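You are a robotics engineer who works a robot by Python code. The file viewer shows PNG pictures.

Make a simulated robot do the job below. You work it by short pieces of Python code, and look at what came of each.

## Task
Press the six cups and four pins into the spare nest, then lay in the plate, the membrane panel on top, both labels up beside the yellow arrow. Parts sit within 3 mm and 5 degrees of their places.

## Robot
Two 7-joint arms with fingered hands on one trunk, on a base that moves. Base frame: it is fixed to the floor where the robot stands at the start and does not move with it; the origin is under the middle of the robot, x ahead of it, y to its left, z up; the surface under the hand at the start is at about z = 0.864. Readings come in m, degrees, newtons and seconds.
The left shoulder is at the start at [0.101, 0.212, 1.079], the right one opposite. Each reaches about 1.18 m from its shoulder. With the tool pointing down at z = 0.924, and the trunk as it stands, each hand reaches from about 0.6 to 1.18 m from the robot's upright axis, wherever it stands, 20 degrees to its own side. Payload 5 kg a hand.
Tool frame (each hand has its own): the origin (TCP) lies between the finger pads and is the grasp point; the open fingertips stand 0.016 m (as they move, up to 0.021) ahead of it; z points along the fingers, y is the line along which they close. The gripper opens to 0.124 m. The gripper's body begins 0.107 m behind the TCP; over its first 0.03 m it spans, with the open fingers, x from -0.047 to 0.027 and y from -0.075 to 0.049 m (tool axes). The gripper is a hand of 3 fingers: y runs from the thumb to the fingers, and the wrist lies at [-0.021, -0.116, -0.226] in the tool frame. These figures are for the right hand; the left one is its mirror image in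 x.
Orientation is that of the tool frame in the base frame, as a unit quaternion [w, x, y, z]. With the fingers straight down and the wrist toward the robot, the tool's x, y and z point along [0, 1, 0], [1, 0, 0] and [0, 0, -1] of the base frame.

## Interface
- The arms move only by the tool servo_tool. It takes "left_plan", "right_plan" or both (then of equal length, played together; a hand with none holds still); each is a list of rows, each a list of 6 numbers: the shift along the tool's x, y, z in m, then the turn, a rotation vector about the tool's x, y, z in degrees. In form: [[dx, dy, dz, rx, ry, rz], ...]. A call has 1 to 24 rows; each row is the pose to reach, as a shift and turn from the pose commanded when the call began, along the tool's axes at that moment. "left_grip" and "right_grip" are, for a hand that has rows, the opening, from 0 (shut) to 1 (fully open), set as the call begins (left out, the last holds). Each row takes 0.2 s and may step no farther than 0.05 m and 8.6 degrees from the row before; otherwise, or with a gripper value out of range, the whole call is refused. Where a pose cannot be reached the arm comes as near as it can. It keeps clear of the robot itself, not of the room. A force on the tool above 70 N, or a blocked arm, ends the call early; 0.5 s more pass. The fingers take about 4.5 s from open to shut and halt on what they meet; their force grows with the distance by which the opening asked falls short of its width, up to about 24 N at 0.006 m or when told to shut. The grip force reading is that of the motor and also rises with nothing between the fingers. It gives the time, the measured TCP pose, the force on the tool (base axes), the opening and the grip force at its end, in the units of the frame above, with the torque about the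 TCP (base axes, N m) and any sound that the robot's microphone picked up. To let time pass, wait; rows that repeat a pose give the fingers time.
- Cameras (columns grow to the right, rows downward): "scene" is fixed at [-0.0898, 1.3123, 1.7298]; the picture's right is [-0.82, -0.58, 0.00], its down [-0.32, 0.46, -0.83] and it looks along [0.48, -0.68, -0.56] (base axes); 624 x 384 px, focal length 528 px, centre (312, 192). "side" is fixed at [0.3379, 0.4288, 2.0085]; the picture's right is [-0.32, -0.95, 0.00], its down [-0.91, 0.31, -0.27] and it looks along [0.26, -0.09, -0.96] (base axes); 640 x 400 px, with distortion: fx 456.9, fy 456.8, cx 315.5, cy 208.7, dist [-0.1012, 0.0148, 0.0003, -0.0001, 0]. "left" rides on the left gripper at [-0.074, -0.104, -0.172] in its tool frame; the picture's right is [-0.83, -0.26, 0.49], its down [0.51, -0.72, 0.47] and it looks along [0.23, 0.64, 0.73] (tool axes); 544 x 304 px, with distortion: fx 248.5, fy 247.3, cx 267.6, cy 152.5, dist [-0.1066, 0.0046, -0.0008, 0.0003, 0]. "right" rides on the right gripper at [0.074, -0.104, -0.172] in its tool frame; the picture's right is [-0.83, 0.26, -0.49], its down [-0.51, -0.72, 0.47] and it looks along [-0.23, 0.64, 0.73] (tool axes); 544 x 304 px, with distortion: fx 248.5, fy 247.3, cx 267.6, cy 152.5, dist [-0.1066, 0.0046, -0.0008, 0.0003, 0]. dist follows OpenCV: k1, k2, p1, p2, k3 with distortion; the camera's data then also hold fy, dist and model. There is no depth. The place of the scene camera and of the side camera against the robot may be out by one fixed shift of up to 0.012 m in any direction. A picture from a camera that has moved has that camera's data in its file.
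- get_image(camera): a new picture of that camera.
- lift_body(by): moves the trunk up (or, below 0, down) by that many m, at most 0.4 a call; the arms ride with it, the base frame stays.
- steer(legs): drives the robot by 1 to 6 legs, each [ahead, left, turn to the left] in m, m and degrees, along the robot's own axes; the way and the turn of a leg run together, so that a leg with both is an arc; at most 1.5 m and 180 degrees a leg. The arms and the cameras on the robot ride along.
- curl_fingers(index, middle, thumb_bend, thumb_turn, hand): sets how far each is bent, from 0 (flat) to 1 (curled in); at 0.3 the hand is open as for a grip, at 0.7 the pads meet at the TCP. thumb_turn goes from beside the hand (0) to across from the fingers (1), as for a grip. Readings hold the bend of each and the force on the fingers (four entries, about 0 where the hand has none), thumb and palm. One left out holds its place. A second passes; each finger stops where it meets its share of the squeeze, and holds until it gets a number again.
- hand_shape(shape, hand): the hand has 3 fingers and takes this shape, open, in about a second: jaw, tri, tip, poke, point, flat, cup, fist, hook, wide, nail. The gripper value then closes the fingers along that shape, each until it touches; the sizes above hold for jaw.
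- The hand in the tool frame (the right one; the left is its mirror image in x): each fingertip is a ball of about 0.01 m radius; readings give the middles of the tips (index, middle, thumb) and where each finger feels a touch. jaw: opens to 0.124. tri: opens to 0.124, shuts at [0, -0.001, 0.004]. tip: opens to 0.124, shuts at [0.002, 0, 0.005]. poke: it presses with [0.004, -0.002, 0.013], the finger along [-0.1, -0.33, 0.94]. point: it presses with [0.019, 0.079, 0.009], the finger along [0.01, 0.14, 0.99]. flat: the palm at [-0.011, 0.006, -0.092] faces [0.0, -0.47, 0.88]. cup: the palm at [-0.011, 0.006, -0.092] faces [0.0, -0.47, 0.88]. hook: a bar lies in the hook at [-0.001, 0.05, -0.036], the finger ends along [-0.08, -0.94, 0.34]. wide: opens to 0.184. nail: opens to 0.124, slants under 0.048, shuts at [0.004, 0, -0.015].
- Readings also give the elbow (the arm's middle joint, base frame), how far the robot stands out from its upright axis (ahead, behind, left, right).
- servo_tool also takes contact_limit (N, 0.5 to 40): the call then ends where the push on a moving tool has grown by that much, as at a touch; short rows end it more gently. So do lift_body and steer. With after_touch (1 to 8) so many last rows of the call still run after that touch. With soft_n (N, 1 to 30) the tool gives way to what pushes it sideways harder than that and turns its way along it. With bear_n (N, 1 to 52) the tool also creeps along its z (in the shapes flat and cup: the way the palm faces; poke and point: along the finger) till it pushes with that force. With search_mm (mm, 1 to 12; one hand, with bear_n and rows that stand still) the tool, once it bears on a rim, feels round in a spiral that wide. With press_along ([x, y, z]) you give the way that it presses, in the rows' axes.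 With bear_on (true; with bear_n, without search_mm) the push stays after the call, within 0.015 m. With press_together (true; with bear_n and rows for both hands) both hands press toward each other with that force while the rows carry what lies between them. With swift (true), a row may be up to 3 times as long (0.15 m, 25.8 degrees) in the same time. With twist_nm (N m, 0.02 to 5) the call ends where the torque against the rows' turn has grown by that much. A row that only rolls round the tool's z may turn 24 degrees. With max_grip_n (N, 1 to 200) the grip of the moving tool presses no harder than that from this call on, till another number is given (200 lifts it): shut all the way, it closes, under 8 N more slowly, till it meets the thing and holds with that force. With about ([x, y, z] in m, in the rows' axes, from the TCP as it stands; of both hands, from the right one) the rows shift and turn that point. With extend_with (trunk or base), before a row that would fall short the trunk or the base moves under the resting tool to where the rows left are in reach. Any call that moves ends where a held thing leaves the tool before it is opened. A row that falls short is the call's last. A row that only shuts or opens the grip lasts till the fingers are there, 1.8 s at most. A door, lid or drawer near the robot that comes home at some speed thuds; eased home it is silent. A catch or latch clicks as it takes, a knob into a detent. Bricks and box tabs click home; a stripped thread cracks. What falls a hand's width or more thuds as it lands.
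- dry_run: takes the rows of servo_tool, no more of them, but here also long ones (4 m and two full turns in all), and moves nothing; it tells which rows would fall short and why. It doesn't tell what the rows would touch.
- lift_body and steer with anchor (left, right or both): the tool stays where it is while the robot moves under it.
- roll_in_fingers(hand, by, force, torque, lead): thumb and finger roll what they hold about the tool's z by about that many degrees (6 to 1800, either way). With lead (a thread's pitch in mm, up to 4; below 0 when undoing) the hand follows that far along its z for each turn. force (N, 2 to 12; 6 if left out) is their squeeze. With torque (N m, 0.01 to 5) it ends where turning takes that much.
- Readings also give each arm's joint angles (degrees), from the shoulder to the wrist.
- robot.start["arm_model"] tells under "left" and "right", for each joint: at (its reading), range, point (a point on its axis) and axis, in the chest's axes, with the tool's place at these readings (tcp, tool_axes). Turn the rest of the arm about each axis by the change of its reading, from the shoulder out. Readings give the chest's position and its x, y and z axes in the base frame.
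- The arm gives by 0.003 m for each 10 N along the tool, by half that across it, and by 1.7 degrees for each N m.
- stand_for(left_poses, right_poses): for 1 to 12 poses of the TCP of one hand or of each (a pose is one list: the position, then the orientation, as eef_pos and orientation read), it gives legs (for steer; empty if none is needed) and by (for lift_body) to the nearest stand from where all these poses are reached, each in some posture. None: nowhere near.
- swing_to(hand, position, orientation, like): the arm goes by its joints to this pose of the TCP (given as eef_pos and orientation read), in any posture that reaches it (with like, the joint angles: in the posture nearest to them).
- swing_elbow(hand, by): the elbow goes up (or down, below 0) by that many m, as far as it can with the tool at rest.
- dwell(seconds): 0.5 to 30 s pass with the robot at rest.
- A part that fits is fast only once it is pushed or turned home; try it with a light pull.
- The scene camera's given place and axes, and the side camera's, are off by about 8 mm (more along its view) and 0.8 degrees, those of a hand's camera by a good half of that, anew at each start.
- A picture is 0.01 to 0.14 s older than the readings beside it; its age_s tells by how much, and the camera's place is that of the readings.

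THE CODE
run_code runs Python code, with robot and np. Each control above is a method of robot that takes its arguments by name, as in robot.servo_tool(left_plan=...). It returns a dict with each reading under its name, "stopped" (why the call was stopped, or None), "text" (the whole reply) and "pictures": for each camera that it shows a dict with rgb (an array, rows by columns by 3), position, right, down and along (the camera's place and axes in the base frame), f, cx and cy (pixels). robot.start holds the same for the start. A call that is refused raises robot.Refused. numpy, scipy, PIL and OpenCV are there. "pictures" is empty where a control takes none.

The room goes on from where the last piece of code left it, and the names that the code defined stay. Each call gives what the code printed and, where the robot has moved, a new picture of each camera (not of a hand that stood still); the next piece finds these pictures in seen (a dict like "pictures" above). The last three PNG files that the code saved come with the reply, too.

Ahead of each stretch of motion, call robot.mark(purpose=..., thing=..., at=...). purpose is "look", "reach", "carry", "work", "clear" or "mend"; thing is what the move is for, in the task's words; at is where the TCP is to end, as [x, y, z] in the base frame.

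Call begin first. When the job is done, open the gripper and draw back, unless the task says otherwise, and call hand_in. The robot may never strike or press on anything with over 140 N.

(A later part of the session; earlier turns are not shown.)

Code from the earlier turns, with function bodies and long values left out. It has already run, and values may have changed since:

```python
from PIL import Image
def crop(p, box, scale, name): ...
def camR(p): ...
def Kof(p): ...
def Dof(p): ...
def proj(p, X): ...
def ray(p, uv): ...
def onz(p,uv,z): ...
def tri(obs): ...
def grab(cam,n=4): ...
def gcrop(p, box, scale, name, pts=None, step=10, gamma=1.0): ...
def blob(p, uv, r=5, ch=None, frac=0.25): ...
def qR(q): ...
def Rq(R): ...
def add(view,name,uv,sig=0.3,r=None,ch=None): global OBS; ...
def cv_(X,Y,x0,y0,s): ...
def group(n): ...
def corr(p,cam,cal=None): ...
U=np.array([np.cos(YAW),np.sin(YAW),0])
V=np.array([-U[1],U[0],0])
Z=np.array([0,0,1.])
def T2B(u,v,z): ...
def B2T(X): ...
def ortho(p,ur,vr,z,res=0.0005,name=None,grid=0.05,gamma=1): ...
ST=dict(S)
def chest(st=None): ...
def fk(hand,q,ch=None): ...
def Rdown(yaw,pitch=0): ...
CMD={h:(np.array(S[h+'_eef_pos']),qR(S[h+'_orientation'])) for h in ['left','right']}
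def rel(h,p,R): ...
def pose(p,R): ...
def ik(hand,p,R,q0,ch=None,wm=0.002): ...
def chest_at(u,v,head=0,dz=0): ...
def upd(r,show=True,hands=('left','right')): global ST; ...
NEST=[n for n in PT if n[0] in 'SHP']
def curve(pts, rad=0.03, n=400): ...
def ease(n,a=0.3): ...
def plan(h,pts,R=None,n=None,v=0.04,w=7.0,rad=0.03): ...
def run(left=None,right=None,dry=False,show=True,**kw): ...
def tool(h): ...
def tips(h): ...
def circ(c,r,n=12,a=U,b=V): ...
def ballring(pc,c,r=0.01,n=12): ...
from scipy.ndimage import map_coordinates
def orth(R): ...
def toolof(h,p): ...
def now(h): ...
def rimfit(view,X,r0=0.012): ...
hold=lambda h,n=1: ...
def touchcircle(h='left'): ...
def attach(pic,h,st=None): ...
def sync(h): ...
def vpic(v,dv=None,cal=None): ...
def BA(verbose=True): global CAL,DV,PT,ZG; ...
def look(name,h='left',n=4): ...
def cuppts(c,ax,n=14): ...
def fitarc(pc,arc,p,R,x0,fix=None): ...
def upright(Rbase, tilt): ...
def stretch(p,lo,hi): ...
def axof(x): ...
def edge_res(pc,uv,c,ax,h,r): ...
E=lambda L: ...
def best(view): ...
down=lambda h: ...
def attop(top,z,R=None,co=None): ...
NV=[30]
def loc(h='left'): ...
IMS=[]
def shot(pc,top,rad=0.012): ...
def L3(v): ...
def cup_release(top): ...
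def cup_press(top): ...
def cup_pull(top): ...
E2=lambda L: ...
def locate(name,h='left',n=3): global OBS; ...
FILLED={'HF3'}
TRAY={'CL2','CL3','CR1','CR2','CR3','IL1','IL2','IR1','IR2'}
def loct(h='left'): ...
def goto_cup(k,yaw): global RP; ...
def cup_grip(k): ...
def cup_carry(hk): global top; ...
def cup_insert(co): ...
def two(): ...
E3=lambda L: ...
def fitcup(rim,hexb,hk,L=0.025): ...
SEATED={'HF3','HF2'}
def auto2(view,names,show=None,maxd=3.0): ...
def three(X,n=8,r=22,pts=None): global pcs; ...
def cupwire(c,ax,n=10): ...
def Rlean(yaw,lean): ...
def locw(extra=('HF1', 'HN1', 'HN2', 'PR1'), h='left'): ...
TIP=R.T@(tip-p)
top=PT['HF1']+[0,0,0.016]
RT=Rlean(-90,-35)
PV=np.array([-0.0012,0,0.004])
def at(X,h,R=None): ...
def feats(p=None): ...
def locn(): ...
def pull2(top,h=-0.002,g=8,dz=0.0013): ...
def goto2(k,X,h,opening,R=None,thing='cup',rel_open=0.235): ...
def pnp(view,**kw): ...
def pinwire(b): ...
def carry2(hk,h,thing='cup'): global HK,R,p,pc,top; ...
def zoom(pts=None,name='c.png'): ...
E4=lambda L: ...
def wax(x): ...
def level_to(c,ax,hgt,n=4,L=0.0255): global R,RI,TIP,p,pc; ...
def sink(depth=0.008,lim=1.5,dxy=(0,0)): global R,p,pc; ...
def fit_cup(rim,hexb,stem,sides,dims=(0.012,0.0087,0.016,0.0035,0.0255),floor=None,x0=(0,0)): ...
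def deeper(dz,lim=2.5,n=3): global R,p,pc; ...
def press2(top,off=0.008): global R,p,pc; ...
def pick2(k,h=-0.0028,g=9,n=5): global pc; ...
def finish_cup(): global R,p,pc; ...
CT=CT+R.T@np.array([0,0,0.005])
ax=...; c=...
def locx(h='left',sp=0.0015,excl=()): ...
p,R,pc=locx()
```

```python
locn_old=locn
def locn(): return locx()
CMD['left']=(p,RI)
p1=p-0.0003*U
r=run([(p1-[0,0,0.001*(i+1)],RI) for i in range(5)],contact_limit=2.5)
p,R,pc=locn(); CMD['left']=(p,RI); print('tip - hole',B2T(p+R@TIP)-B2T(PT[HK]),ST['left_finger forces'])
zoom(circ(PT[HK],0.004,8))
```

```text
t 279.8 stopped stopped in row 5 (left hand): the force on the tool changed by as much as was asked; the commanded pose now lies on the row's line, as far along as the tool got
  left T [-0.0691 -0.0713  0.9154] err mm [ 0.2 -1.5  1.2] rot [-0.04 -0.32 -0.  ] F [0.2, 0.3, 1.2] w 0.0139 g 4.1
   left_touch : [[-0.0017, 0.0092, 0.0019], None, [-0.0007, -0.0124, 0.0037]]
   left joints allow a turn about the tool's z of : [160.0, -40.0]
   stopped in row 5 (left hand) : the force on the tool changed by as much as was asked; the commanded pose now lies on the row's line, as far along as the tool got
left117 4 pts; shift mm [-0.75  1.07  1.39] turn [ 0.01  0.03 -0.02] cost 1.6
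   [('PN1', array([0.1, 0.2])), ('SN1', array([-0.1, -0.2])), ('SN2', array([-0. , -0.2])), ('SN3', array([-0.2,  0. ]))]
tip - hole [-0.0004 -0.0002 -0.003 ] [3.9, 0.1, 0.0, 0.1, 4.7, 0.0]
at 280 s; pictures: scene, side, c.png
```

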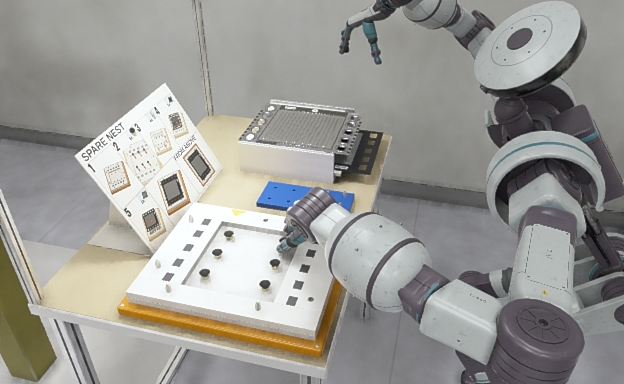

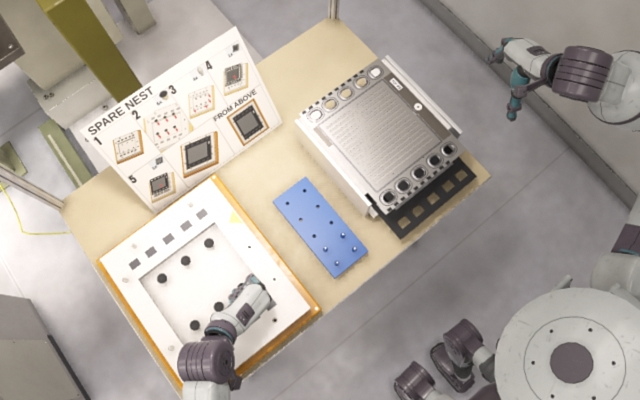

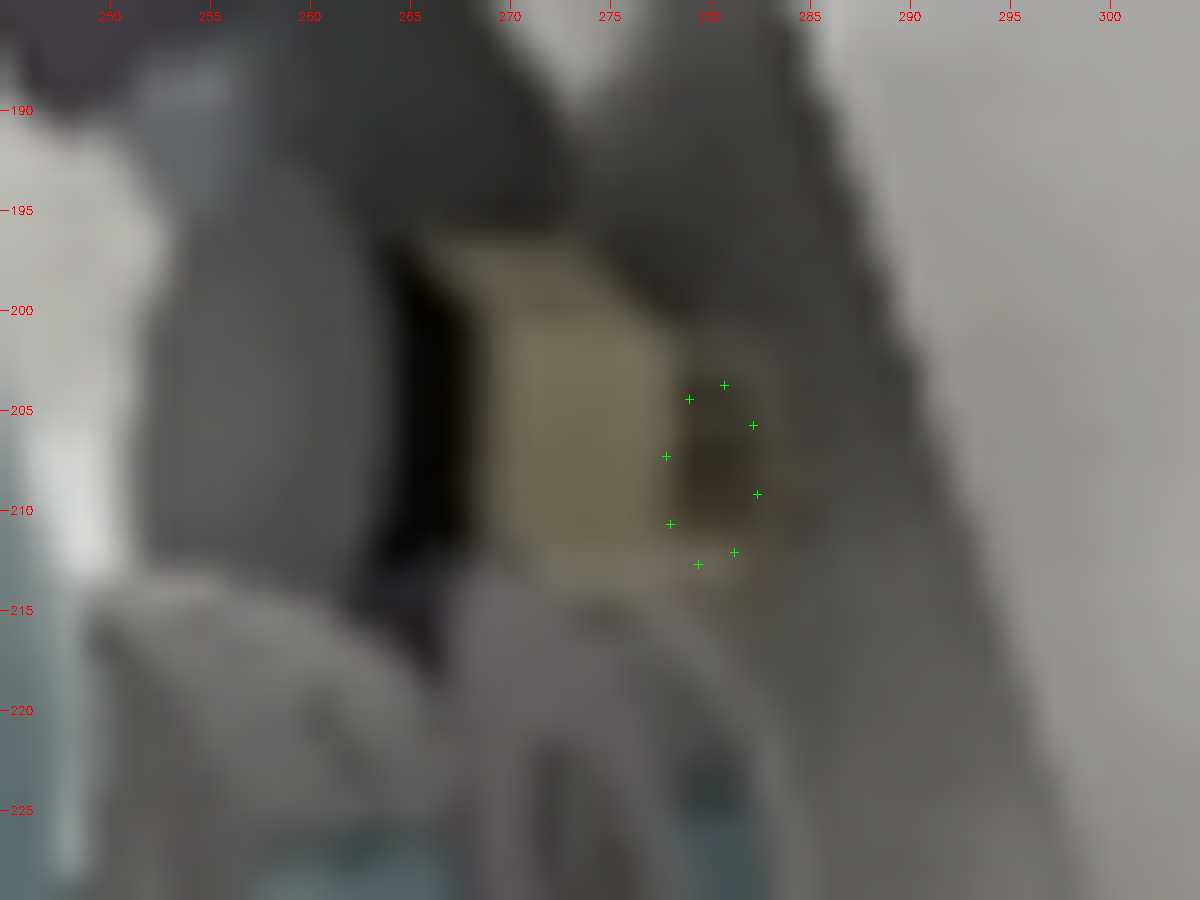

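```python
robot.mark(purpose='work',thing='cup',at=L3(at(top,0.008)))
p0=CMD['left'][0]
r=run([(p0+[0,0,0.0003],RI)]*3,left_grip=0.235)
p,R,pc=locn(); CMD['left']=(p,RI)
zoom(cupwire(top,-Z))
```

```text
t 281.7 stopped None
  left T [-0.0693 -0.0709  0.9155] err mm [ 0.4 -0.8 -1.6] rot [-0.04 -0.32 -0.  ] F [0.1, -0.4, 1.5] w 0.0322 g 0.0
   left_mean force : [-0.11, -0.17, 1.03]
   left_touch : [None, None, [-0.0039, -0.0345, 0.0161]]
   right_mean force : [0.11, -0.3, 0.35]
   left joints allow a turn about the tool's z of : [160.0, -40.0]
left118 4 pts; shift mm [-0.62  0.95  1.35] turn [ 0.01  0.04 -0.02] cost 1.3
   [('PN1', array([0.1, 0.2])), ('SN1', array([ 0.1, -0.2])), ('SN2', array([-0.1, -0.2])), ('SN3', array([-0.1,  0. ]))]
at 282 s; pictures: scene, left, side, c.png
```

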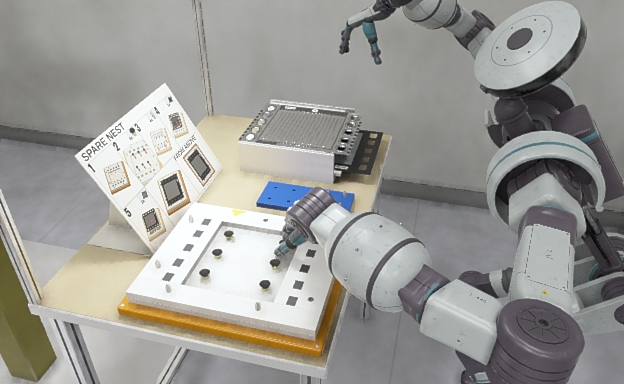

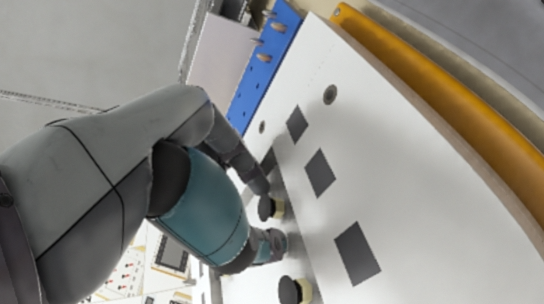

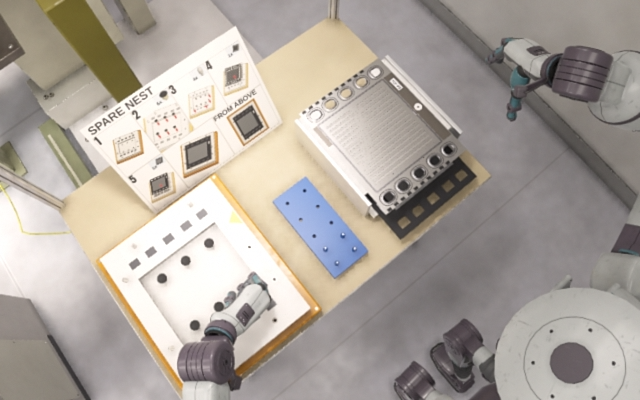

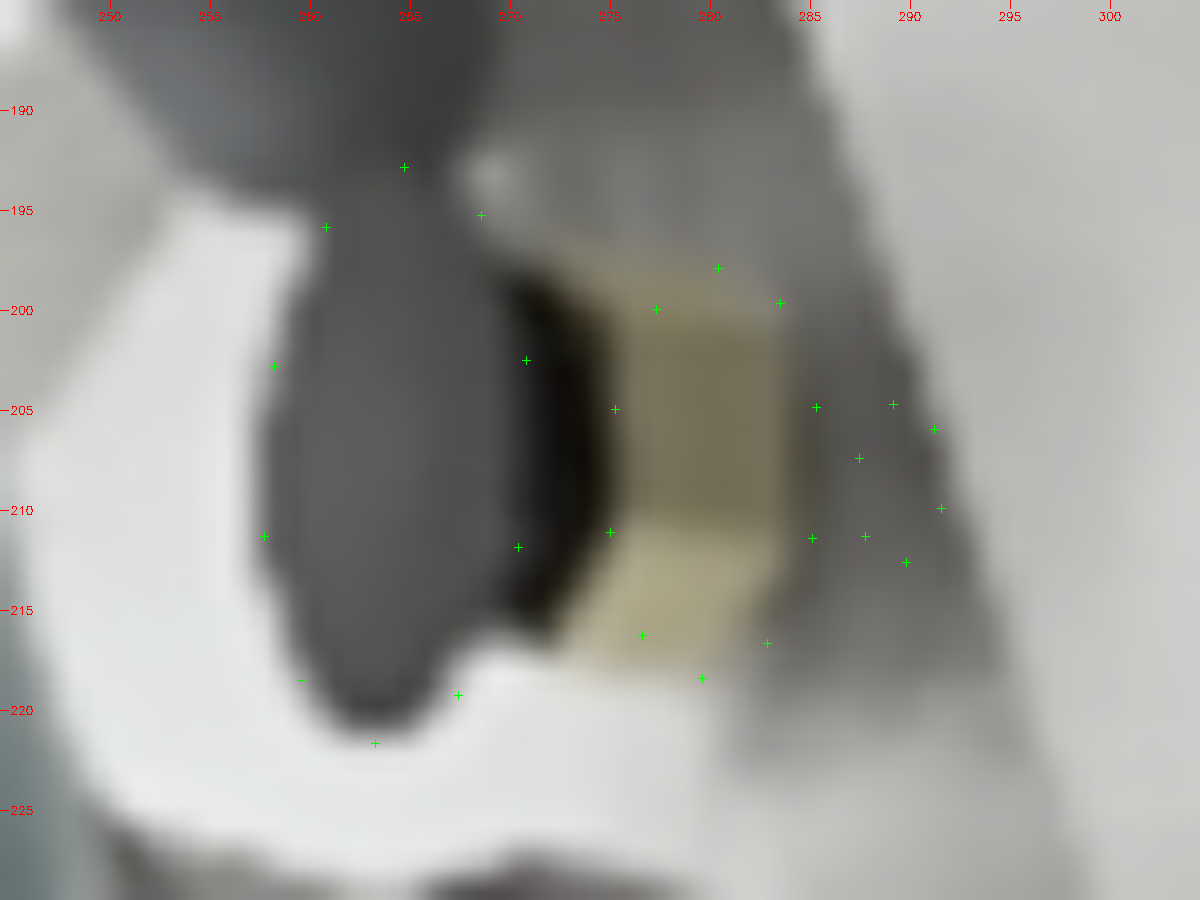

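```python
ok=press2(top); print('snap',ok)
if ok: print('held',pull2(top,dz=0.0016))
```

```text
t 285.8 stopped stopped in row 4 (left hand): the force on the tool changed by as much as was asked; the commanded pose now lies on the row's line, as far along as the tool got
  left T [-0.0688 -0.0652  0.9323] err mm [ 2.3 -1.3 20.6] rot [-0.32 -0.68  0.01] F [0.9, 0.9, 2.8] w 0.0018 g 0.0
   left_touch : [[-0.0068, 0.0137, 0.0172], None, None]
   left joints allow a turn about the tool's z of : [180.0, -100.0]
   heard : snap
   stopped in row 4 (left hand) : the force on the tool changed by as much as was asked; the commanded pose now lies on the row's line, as far along as the tool got
left119 5 pts; shift mm [-0.54  1.    0.35] turn [-0.01  0.05  0.04] cost 1.3
   [('PN1', array([0. , 0.3])), ('PR2', array([-0. , -0.1])), ('SN1', array([ 0.1, -0.3])), ('SN2', array([-0. , -0.2])), ('SN3', array([-0., -0.]))]
snap True
left120 4 pts; shift mm [-1.35  0.36  0.83] turn [ 0.01  0.04 -0.02] cost 1.8
   [('PN1', array([0.1, 0.2])), ('SN1', array([ 0.2, -0.3])), ('SN2', array([-0.2, -0.3])), ('SN3', array([-0.1,  0. ]))]
pinch - top [-0.0015  0.0009 -0.0009]
t 290.4 stopped None
  left T [-0.0693 -0.0733  0.9158] err mm [ 1.8 -1.5 -1.4] rot [-0.11 -0.01  0.1 ] F [-1.5, 2.4, 0.0] w 0.0178 g 7.8
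   left_mean force : [-0.83, 1.83, 0.61]
   left_touch : [[0.0002, 0.0104, 0.0035], None, [0.0003, -0.013, 0.0032]]
   right_mean force : [0.2, 0.03, -0.2]
   left joints allow a turn about the tool's z of : [180.0, -40.0]
t 291.4 stopped None
  left T [-0.0702 -0.0718  0.9169] err mm [ 0.4 -0.5 -1.9] rot [-0.11 -0.01  0.1 ] F [-1.5, 0.8, -1.4] w 0.0178 g 3.1
   left_mean force : [-1.0, 1.16, -1.11]
   left_touch : [[0.0004, 0.0121, 0.003], None, [0.0004, -0.0134, 0.0038]]
   right_mean force : [0.25, -0.18, 0.11]
   left joints allow a turn about the tool's z of : [180.0, -90.0]
held True
at 291 s; pictures: scene, left, side, a.png
```

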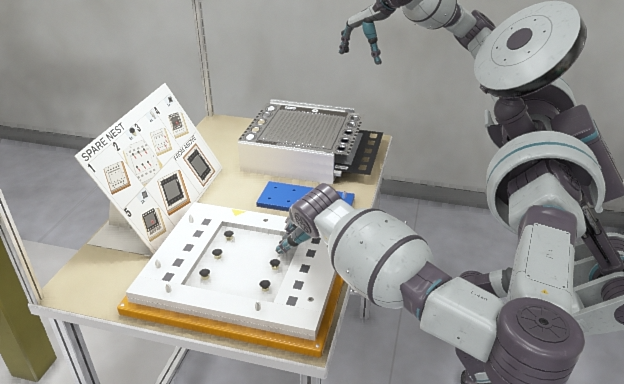

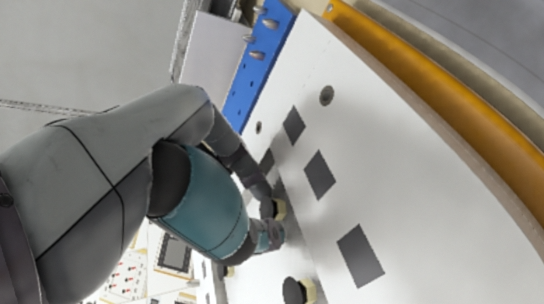

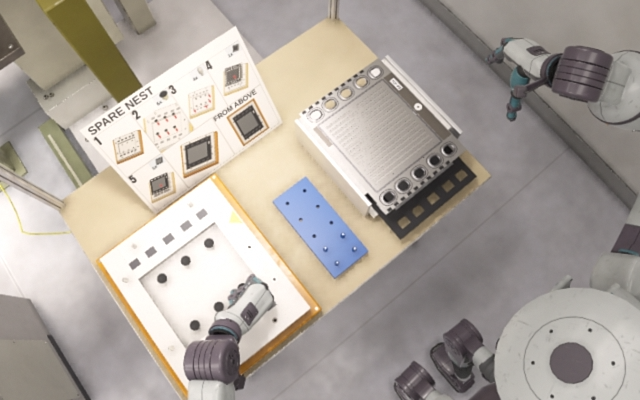

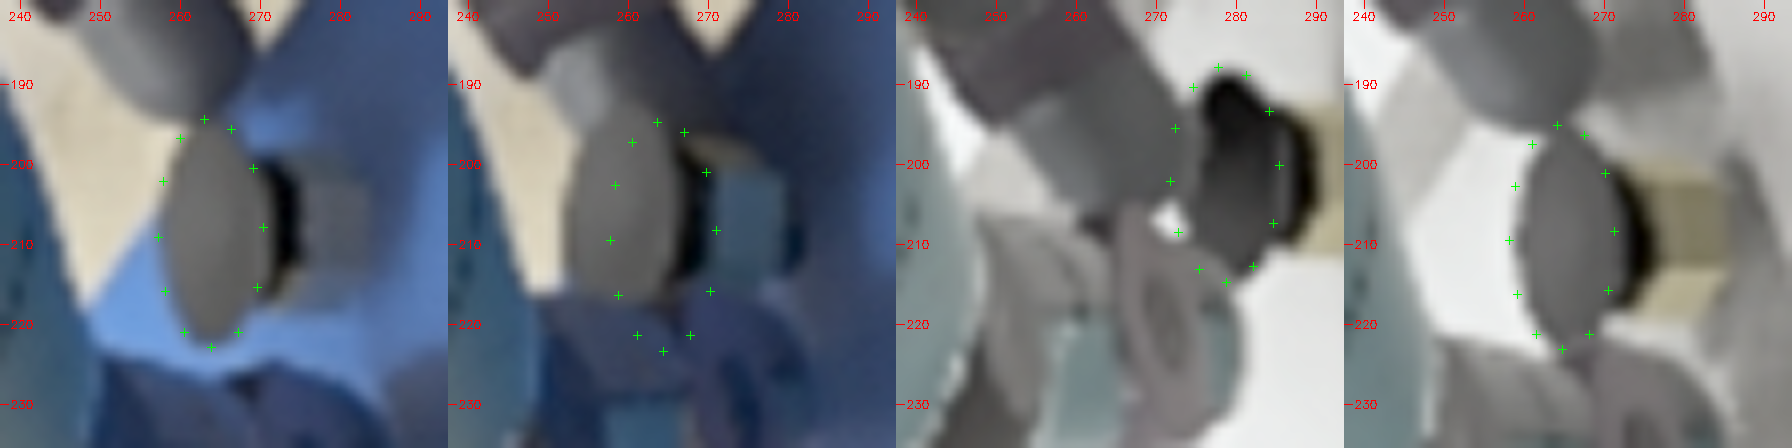

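```python
SEATED.add('HN1')
ok=goto2('IL1',PT['IL1'],0.012,0.2,thing='pin')
p,R,pc=loct(); CMD['left']=(p,RT)
def pinbase(k): return np.r_[PT[k][:2],0.8757]
gcrop(pc,(250,110,420,260),7,'c.png',proj(pc,sum([pinwire(pinbase(k)) for k in TRAY],[])),step=10,gamma=0.8)
```

```text
every row is in reach
left fingertips at the last pose, as now bent (base frame): [[0.541, 0.312, 0.908], [0.507, 0.332, 0.968], [0.525, 0.36, 0.91]]
t 295.4 stopped None
  left T [-0.115  -0.2901  0.9133] err mm [ 2.  -1.3 -0.2] rot [-0.11 -0.01  0.1 ] F [0.2, 0.2, 0.3] w 0.027 g 0.1
   left joints allow a turn about the tool's z of : [150.0, -20.0]
  left121 [] reading off by [ 0. -0.  0.]
at 295 s; pictures: scene, left, side, c.png
```

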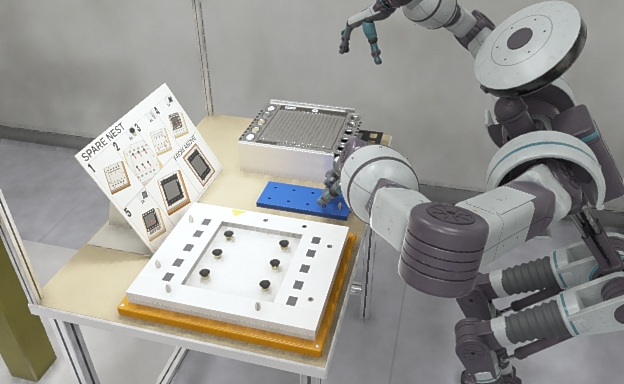

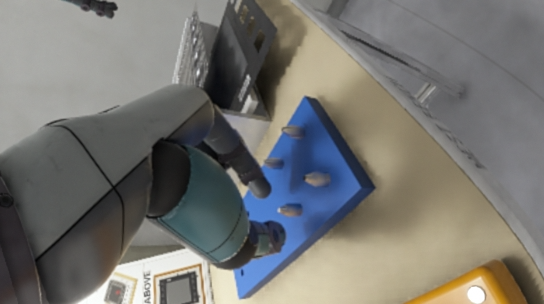

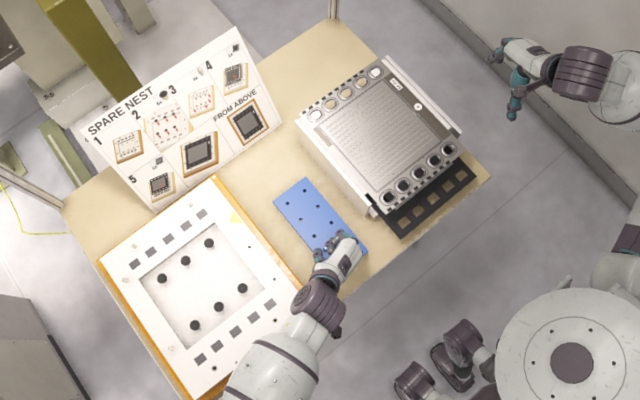

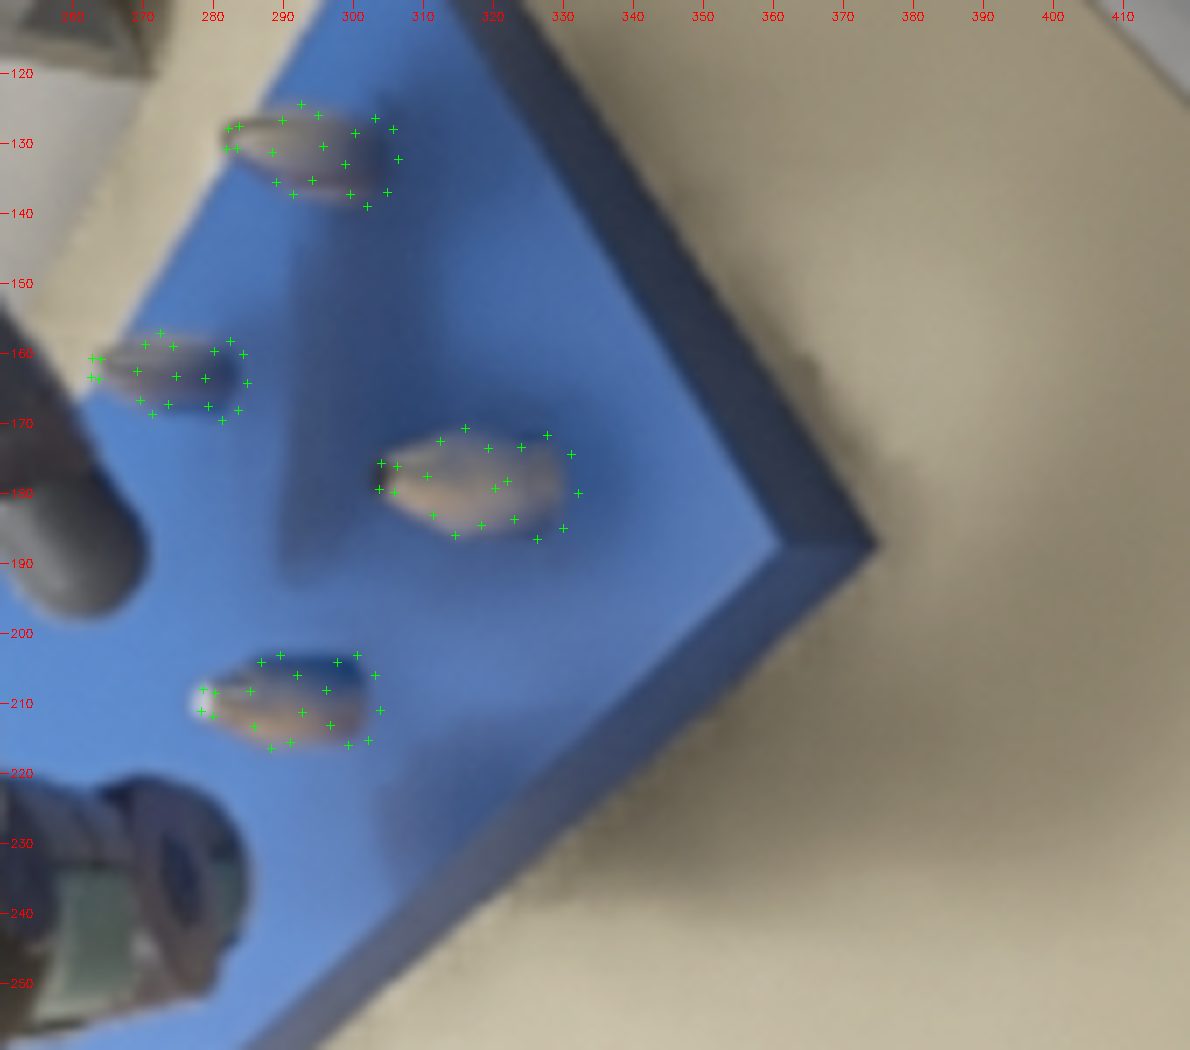

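```python
p=p-0.0005*U+0.0004*V-[0,0,0.0006]; CMD['left']=(p,RT)
k='IL1'; pb=pinbase(k)
run(plan('left',[at(pb,0.0148)],RT,n=3))
p,R,pc=loct(); IMS.clear()
def shotp(pc,pts):
    IMS.append(gcrop(pc,(243,180,299,236),8,None,proj(pc,pts),gamma=0.7)); Image.fromarray(np.hstack(IMS[-4:])).save('a.png')
shotp(pc,pinwire(pb)); print('pinch - base',B2T(p+R@PV)-B2T(pb))
run(hold('left',3),left_grip=0,max_grip_n=10); print(ST['left_fingertips'],ST['left_finger forces'])
p,R,pc=loct(); shotp(pc,pinwire(pb)); print('pinch - base',B2T(p+R@PV)-B2T(pb)); zoom(pinwire(pb))
```

```text
t 296.3 stopped None
  left T [-0.1156 -0.288   0.8947] err mm [0.7 0.4 0.2] rot [-0.21 -0.03  0.07] F [-0.3, 0.0, 0.2] w 0.027 g 0.1
   left joints allow a turn about the tool's z of : [150.0, -20.0]
  left122 [] reading off by [0. 0. 0.]
pinch - base [0.0007 0.0001 0.015 ]
t 298.6 stopped None
  left T [-0.1157 -0.2882  0.8948] err mm [0.7 0.2 0.3] rot [-0.21 -0.03  0.07] F [0.5, -0.3, 1.8] w 0.01 g 10.0
   left_mean force : [0.09, 0.16, 0.79]
   left_touch : [[-0.0037, 0.0056, 0.0064], None, [-0.0021, -0.0047, 0.0045]]
   right_mean force : [0.02, -0.03, 0.07]
   left joints allow a turn about the tool's z of : [150.0, -20.0]
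[[-0.0027, 0.0137, 0.0054], [0.012, -0.0045, -0.0696], [0.0001, -0.0126, 0.0032]] [7.3, 0.1, 0.0, 0.0, 7.5, 0.0]
  left123 [] reading off by [0. 0. 0.]
pinch - base [ 0.0007 -0.0001  0.0151]
at 299 s; pictures: scene, left, side, a.png, c.png
```

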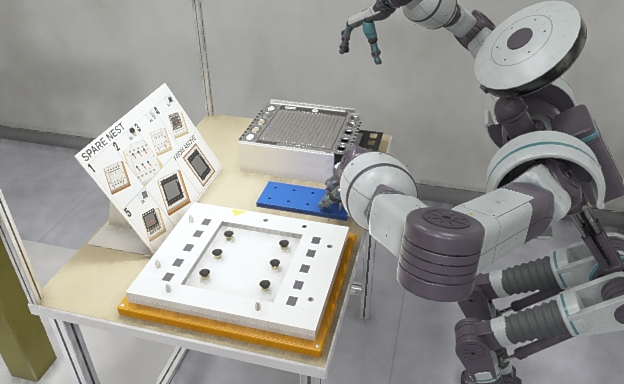

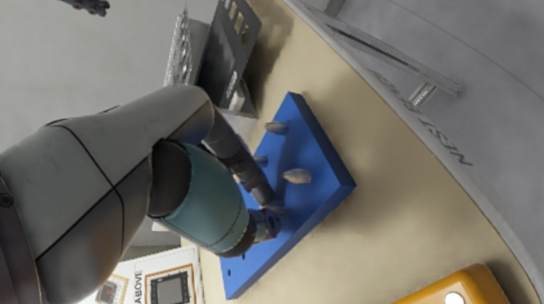

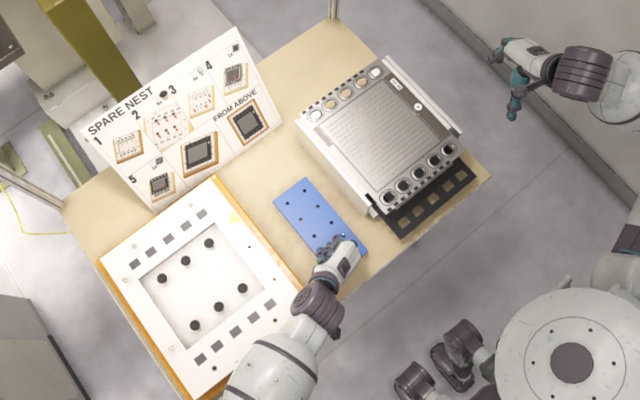

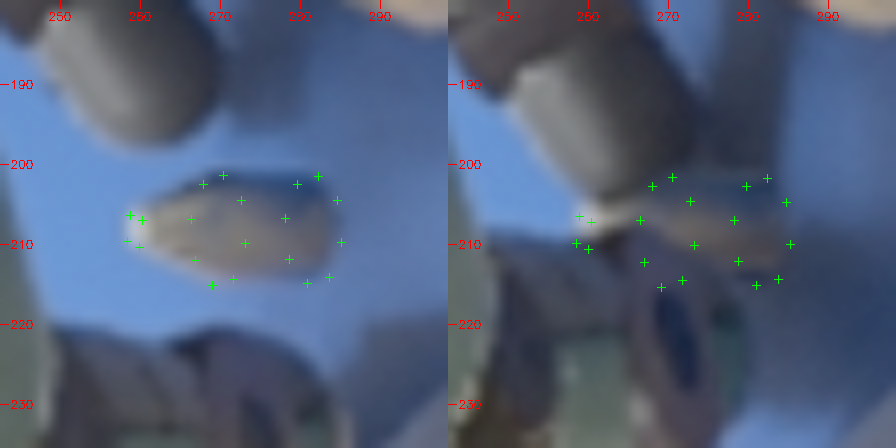

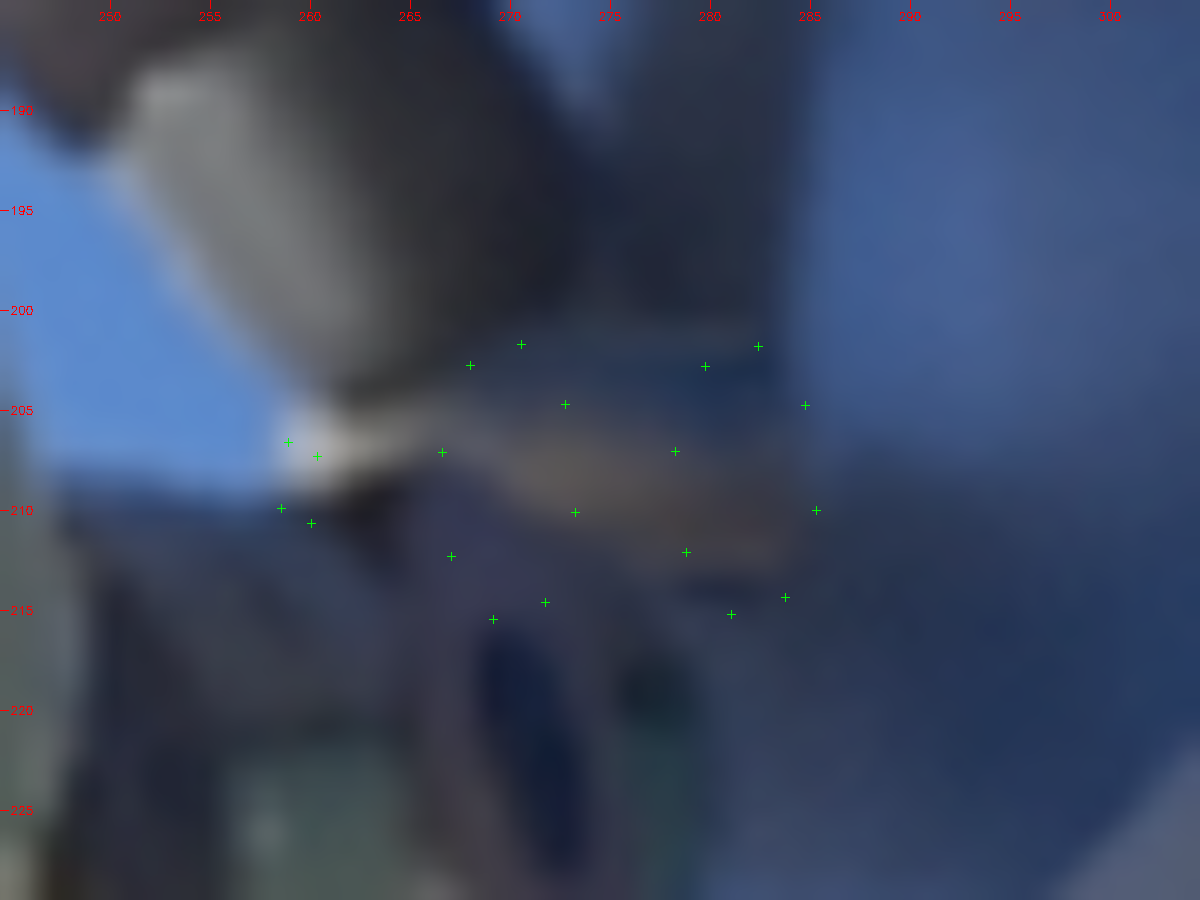

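```python
PB=R.T@(pb-0.0005*U-0.0006*V-p); TRAY.discard('IL1')
def carry_pin(hk,h=0.034):
    global p,R,pc,HK
    HK=hk; p0,R0=CMD['left']; tg=at(PT[hk],h)
    robot.mark(purpose='carry',thing='pin',at=L3(at(PT[hk],0.015)))
    pl=plan('left',[np.r_[p0[:2],0.985],np.r_[tg[:2],0.985],tg],RT,rad=0.04,v=0.035)
    if 'short' in run(pl,dry=True)['text']: return False
    run(pl); print(ST['left_finger forces'])
    p,R,pc=locn(); CMD['left']=(p,RT); return True
robot.mark(purpose='carry',thing='pin',at=L3(at(PT['PR1'],0.015)))
p0=CMD['left'][0]
run([(p0+[0,0,0.002],RT),(p0+[0,0,0.006],RT)]); print(ST['left_fingertips'],ST['left_finger forces'])
p,R,pc=loct(); shotp(pc,pinwire(p+R@PB))
if ST['left_finger forces'][0]>5 and ST['left_fingertips'][0][1]-ST['left_fingertips'][2][1]>0.025:
    print(carry_pin('PR1')); zoom(pinwire(p+R@PB))
```

```text
t 299.5 stopped None
  left T [-0.1164 -0.2876  0.9015] err mm [-0.2  0.6  1. ] rot [-0.21 -0.03  0.07] F [0.1, 0.3, 0.1] w 0.0094 g 10.0
   left_touch : [[-0.0042, 0.006, 0.0053], None, [-0.0035, -0.0044, 0.0052]]
   left joints allow a turn about the tool's z of : [150.0, -20.0]
[[-0.0027, 0.0137, 0.0054], [0.0121, -0.0023, -0.0694], [0.0001, -0.0126, 0.0032]] [7.0, 0.1, 0.0, 0.0, 6.7, 0.0]
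  left124 [] reading off by [-0.  0.  0.]
every row is in reach
left fingertips at the last pose, as now bent (base frame): [[0.594, 0.499, 0.947], [0.559, 0.504, 1.017], [0.586, 0.524, 0.951]]
t 302.1 stopped None
  left T [ 0.0002 -0.1437  0.9533] err mm [0.6 0.3 0.4] rot [-0.21 -0.03  0.07] F [0.1, 0.2, 0.3] w 0.0094 g 9.7
   left_touch : [[-0.0039, 0.006, 0.006], None, [-0.0029, -0.0044, 0.0052]]
   left joints allow a turn about the tool's z of : [160.0, -20.0]
[6.9, 0.0, 0.0, 0.0, 6.9, 0.1]
left125 3 pts; shift mm [-0.03  0.08 -0.41] turn [ 0.01 -0.05 -0.11] cost 0.6
   [('PR1', array([-0. ,  0.1])), ('PR2', array([ 0., -0.])), ('SN1', array([-0. , -0.1]))]
True
at 302 s; pictures: scene, left, side, a.png, c.png
```

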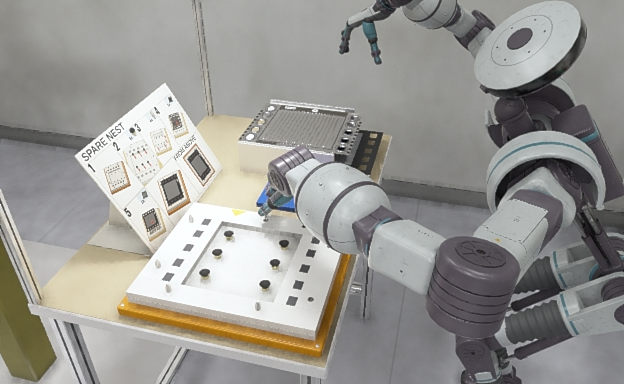

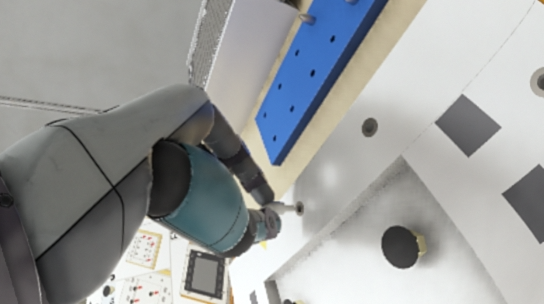

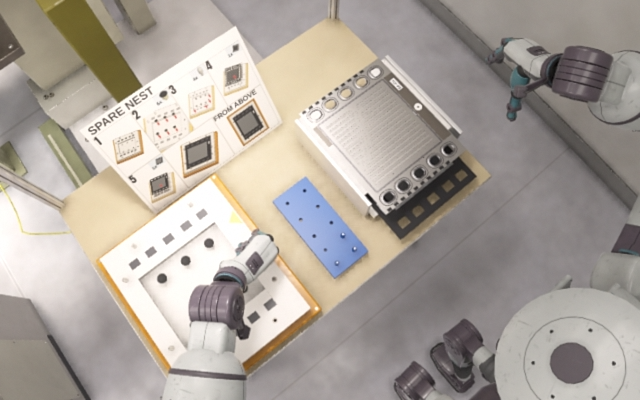

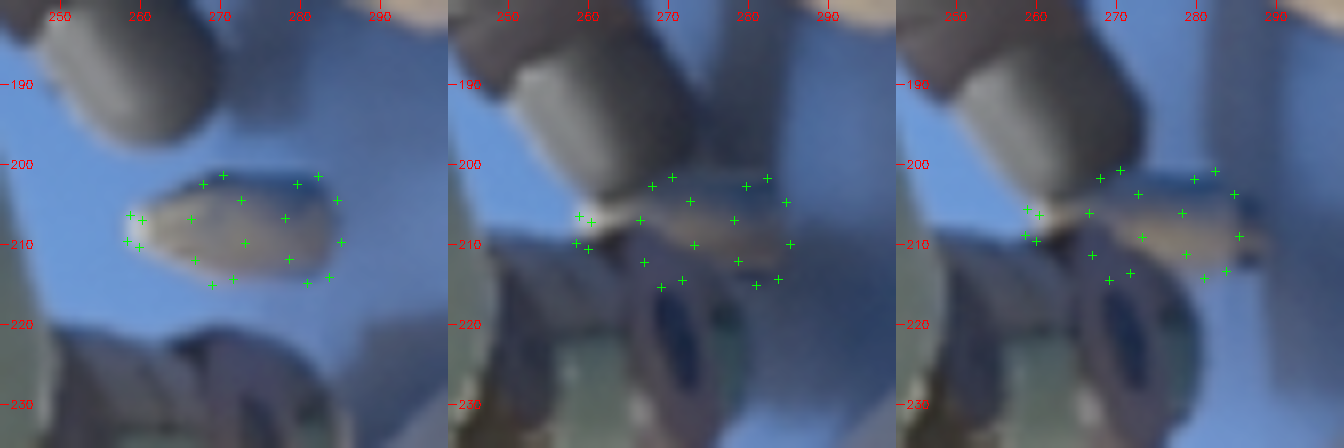

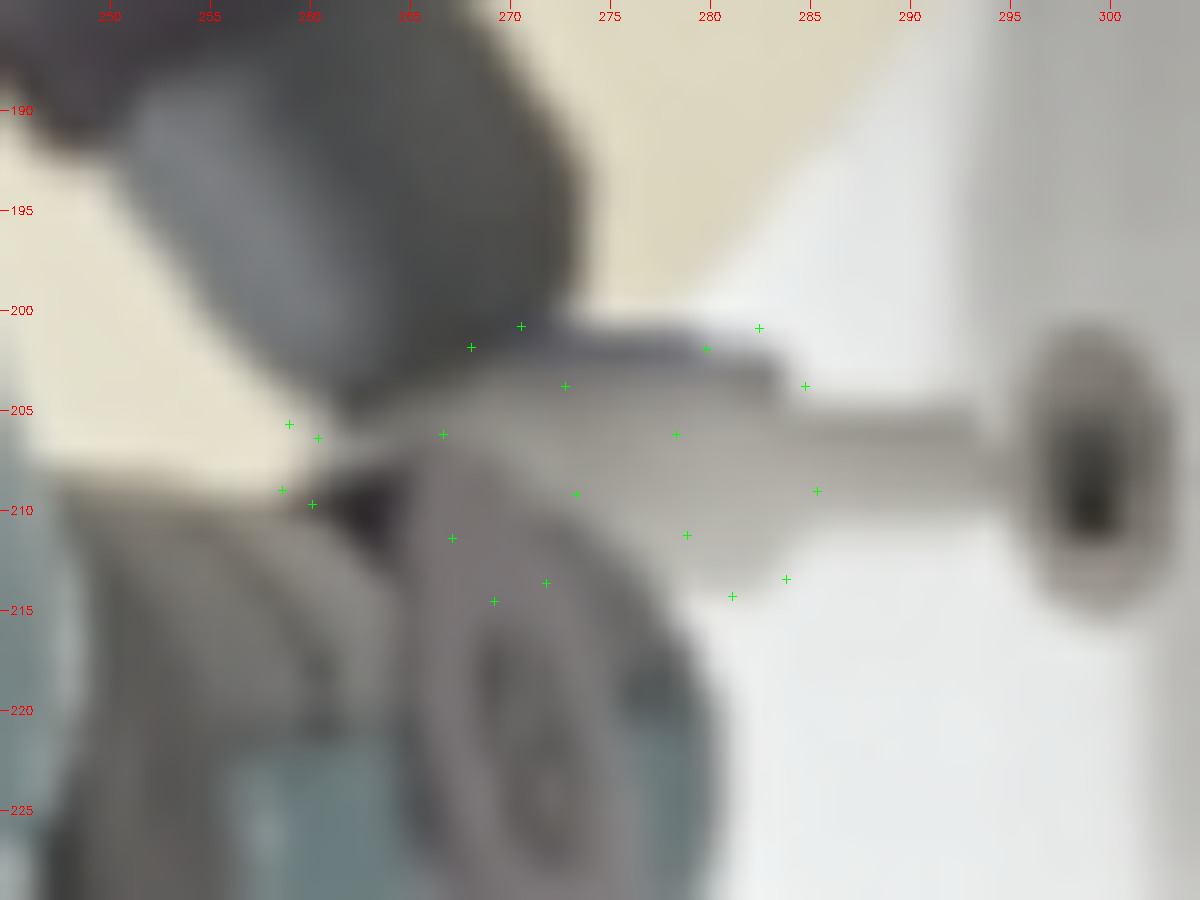

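```python
SL=0.0135
def pin_tip(ycen,x=290):
    # stem tip: the predicted place, shifted across the view to the stem's centre line as seen
    t=p+R@PB-SL*Z; d=t-pc['position']; lat=np.cross(Z,d); lat/=np.linalg.norm(lat)
    m=t+0.003*Z; y0=proj(pc,m)[0][1]; y1=proj(pc,m+0.001*lat)[0][1]
    s=(ycen-y0)/(y1-y0)*0.001; print('lateral shift mm',s*1000); return t+s*lat
t=pin_tip(207.8); print(B2T(t)-B2T(PT[HK]), proj(pc,circ(t,0.003,8))[:,0].max())
TIP=R.T@(t-p); RI=RT
def hover(hgt=0.001,n=3):
    global p,R,pc
    run(plan('left',[PT[HK]+[0,0,hgt]-R@TIP],RI,n=n))
    FILLED.add(HK); p,R,pc=locn(); CMD['left']=(p,RI); print('tip - hole',B2T(p+R@TIP)-B2T(PT[HK]))
    zoom(circ(PT[HK],0.0035,8))
hover(0.0012)
```

```text
lateral shift mm 0.21053122082327455
[-0.0004 -0.0002  0.0053] 296.28442448197035
t 302.9 stopped None
  left T [ 0.0008 -0.1433  0.9483] err mm [ 0.2  0.2 -0.5] rot [-0.21 -0.03  0.07] F [0.5, -1.2, -0.4] w 0.0094 g 10.5
   left_touch : [[-0.0038, 0.0062, 0.0059], None, [-0.0035, -0.0039, 0.005]]
   left joints allow a turn about the tool's z of : [170.0, -20.0]
left126 2 pts; shift mm [-0.42  0.14  0.53] turn [-0.01  0.   -0.01] cost 0.2
   [('PR2', array([-0. ,  0.1])), ('SN1', array([ 0. , -0.1]))]
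tip - hole [-0.0001  0.0004  0.0013]
at 303 s; pictures: scene, left, side, c.png
```

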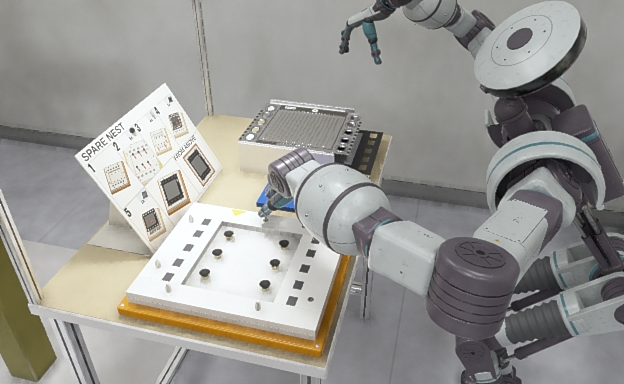

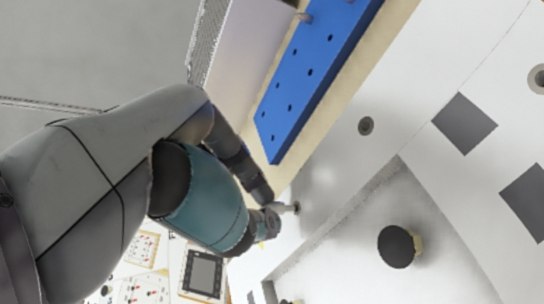

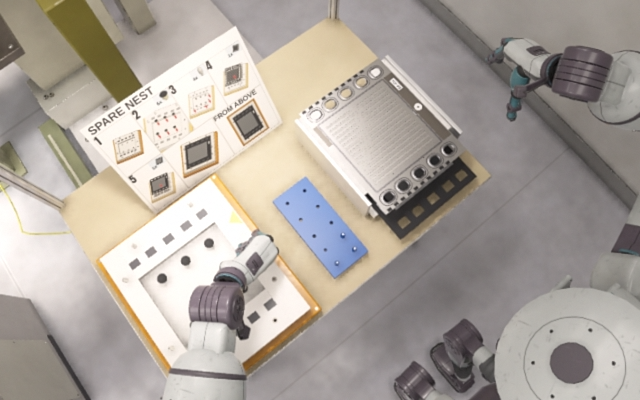

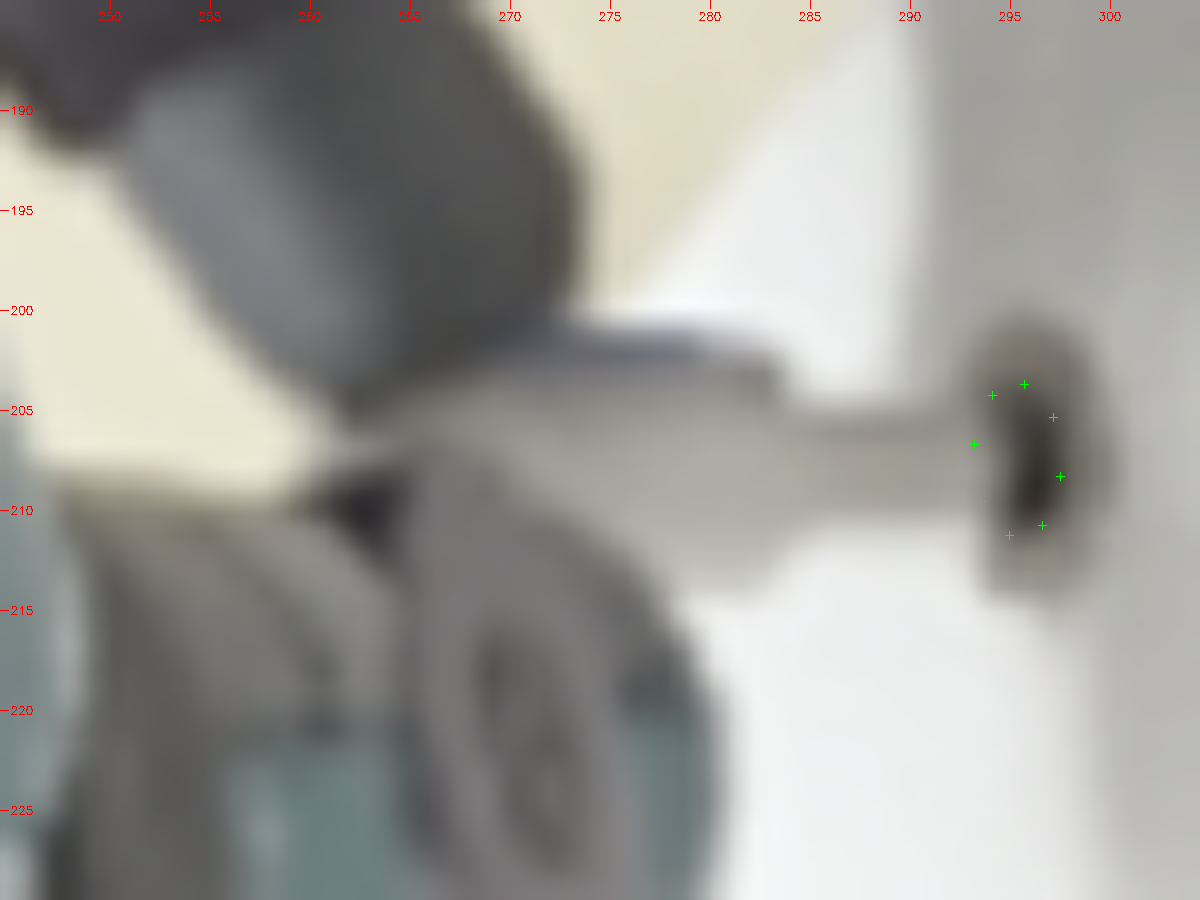

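```python
TIP=TIP+R.T@(0.0015*Z); SL=0.012
def sinkp(lim=2.0,dxy=(0,0)):
    global p,R,pc
    p1=PT[HK]-R@TIP+dxy[0]*U+dxy[1]*V
    r=run([(p1+[0,0,z],RI) for z in (0.0012,0,-0.0012,-0.003,-0.006,-0.009,-0.011)],contact_limit=lim)
    p,R,pc=locn(); CMD['left']=(p,RI); print('tip - hole',B2T(p+R@TIP)-B2T(PT[HK]),ST['left_finger forces'])
    zoom(circ(PT[HK],0.0035,8)); return (p+R@TIP-PT[HK])[2]
sinkp()
```

```text
t 304.6 stopped stopped in row 6 (left hand): the force on the tool changed by as much as was asked; the commanded pose now lies on the row's line, as far along as the tool got
  left T [-0.0002 -0.144   0.9435] err mm [-0.5 -0.8  8.4] rot [-0.21 -0.03  0.07] F [0.3, -0.7, 0.5] w 0.0093 g 9.9
   left_touch : [[-0.0047, 0.0057, 0.0055], None, [-0.0028, -0.0046, 0.0053]]
   left joints allow a turn about the tool's z of : [170.0, -20.0]
   stopped in row 6 (left hand) : the force on the tool changed by as much as was asked; the commanded pose now lies on the row's line, as far along as the tool got
left127 2 pts; shift mm [-0.58 -0.22 -0.31] turn [-0.   -0.01 -0.03] cost 0.3
   [('PR2', array([0. , 0.1])), ('SN1', array([-0.2, -0.1]))]
tip - hole [-0.0014 -0.0006 -0.0029] [6.7, 0.0, 0.0, 0.1, 6.2, 0.0]
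at 305 s; pictures: scene, left, side, c.png
```

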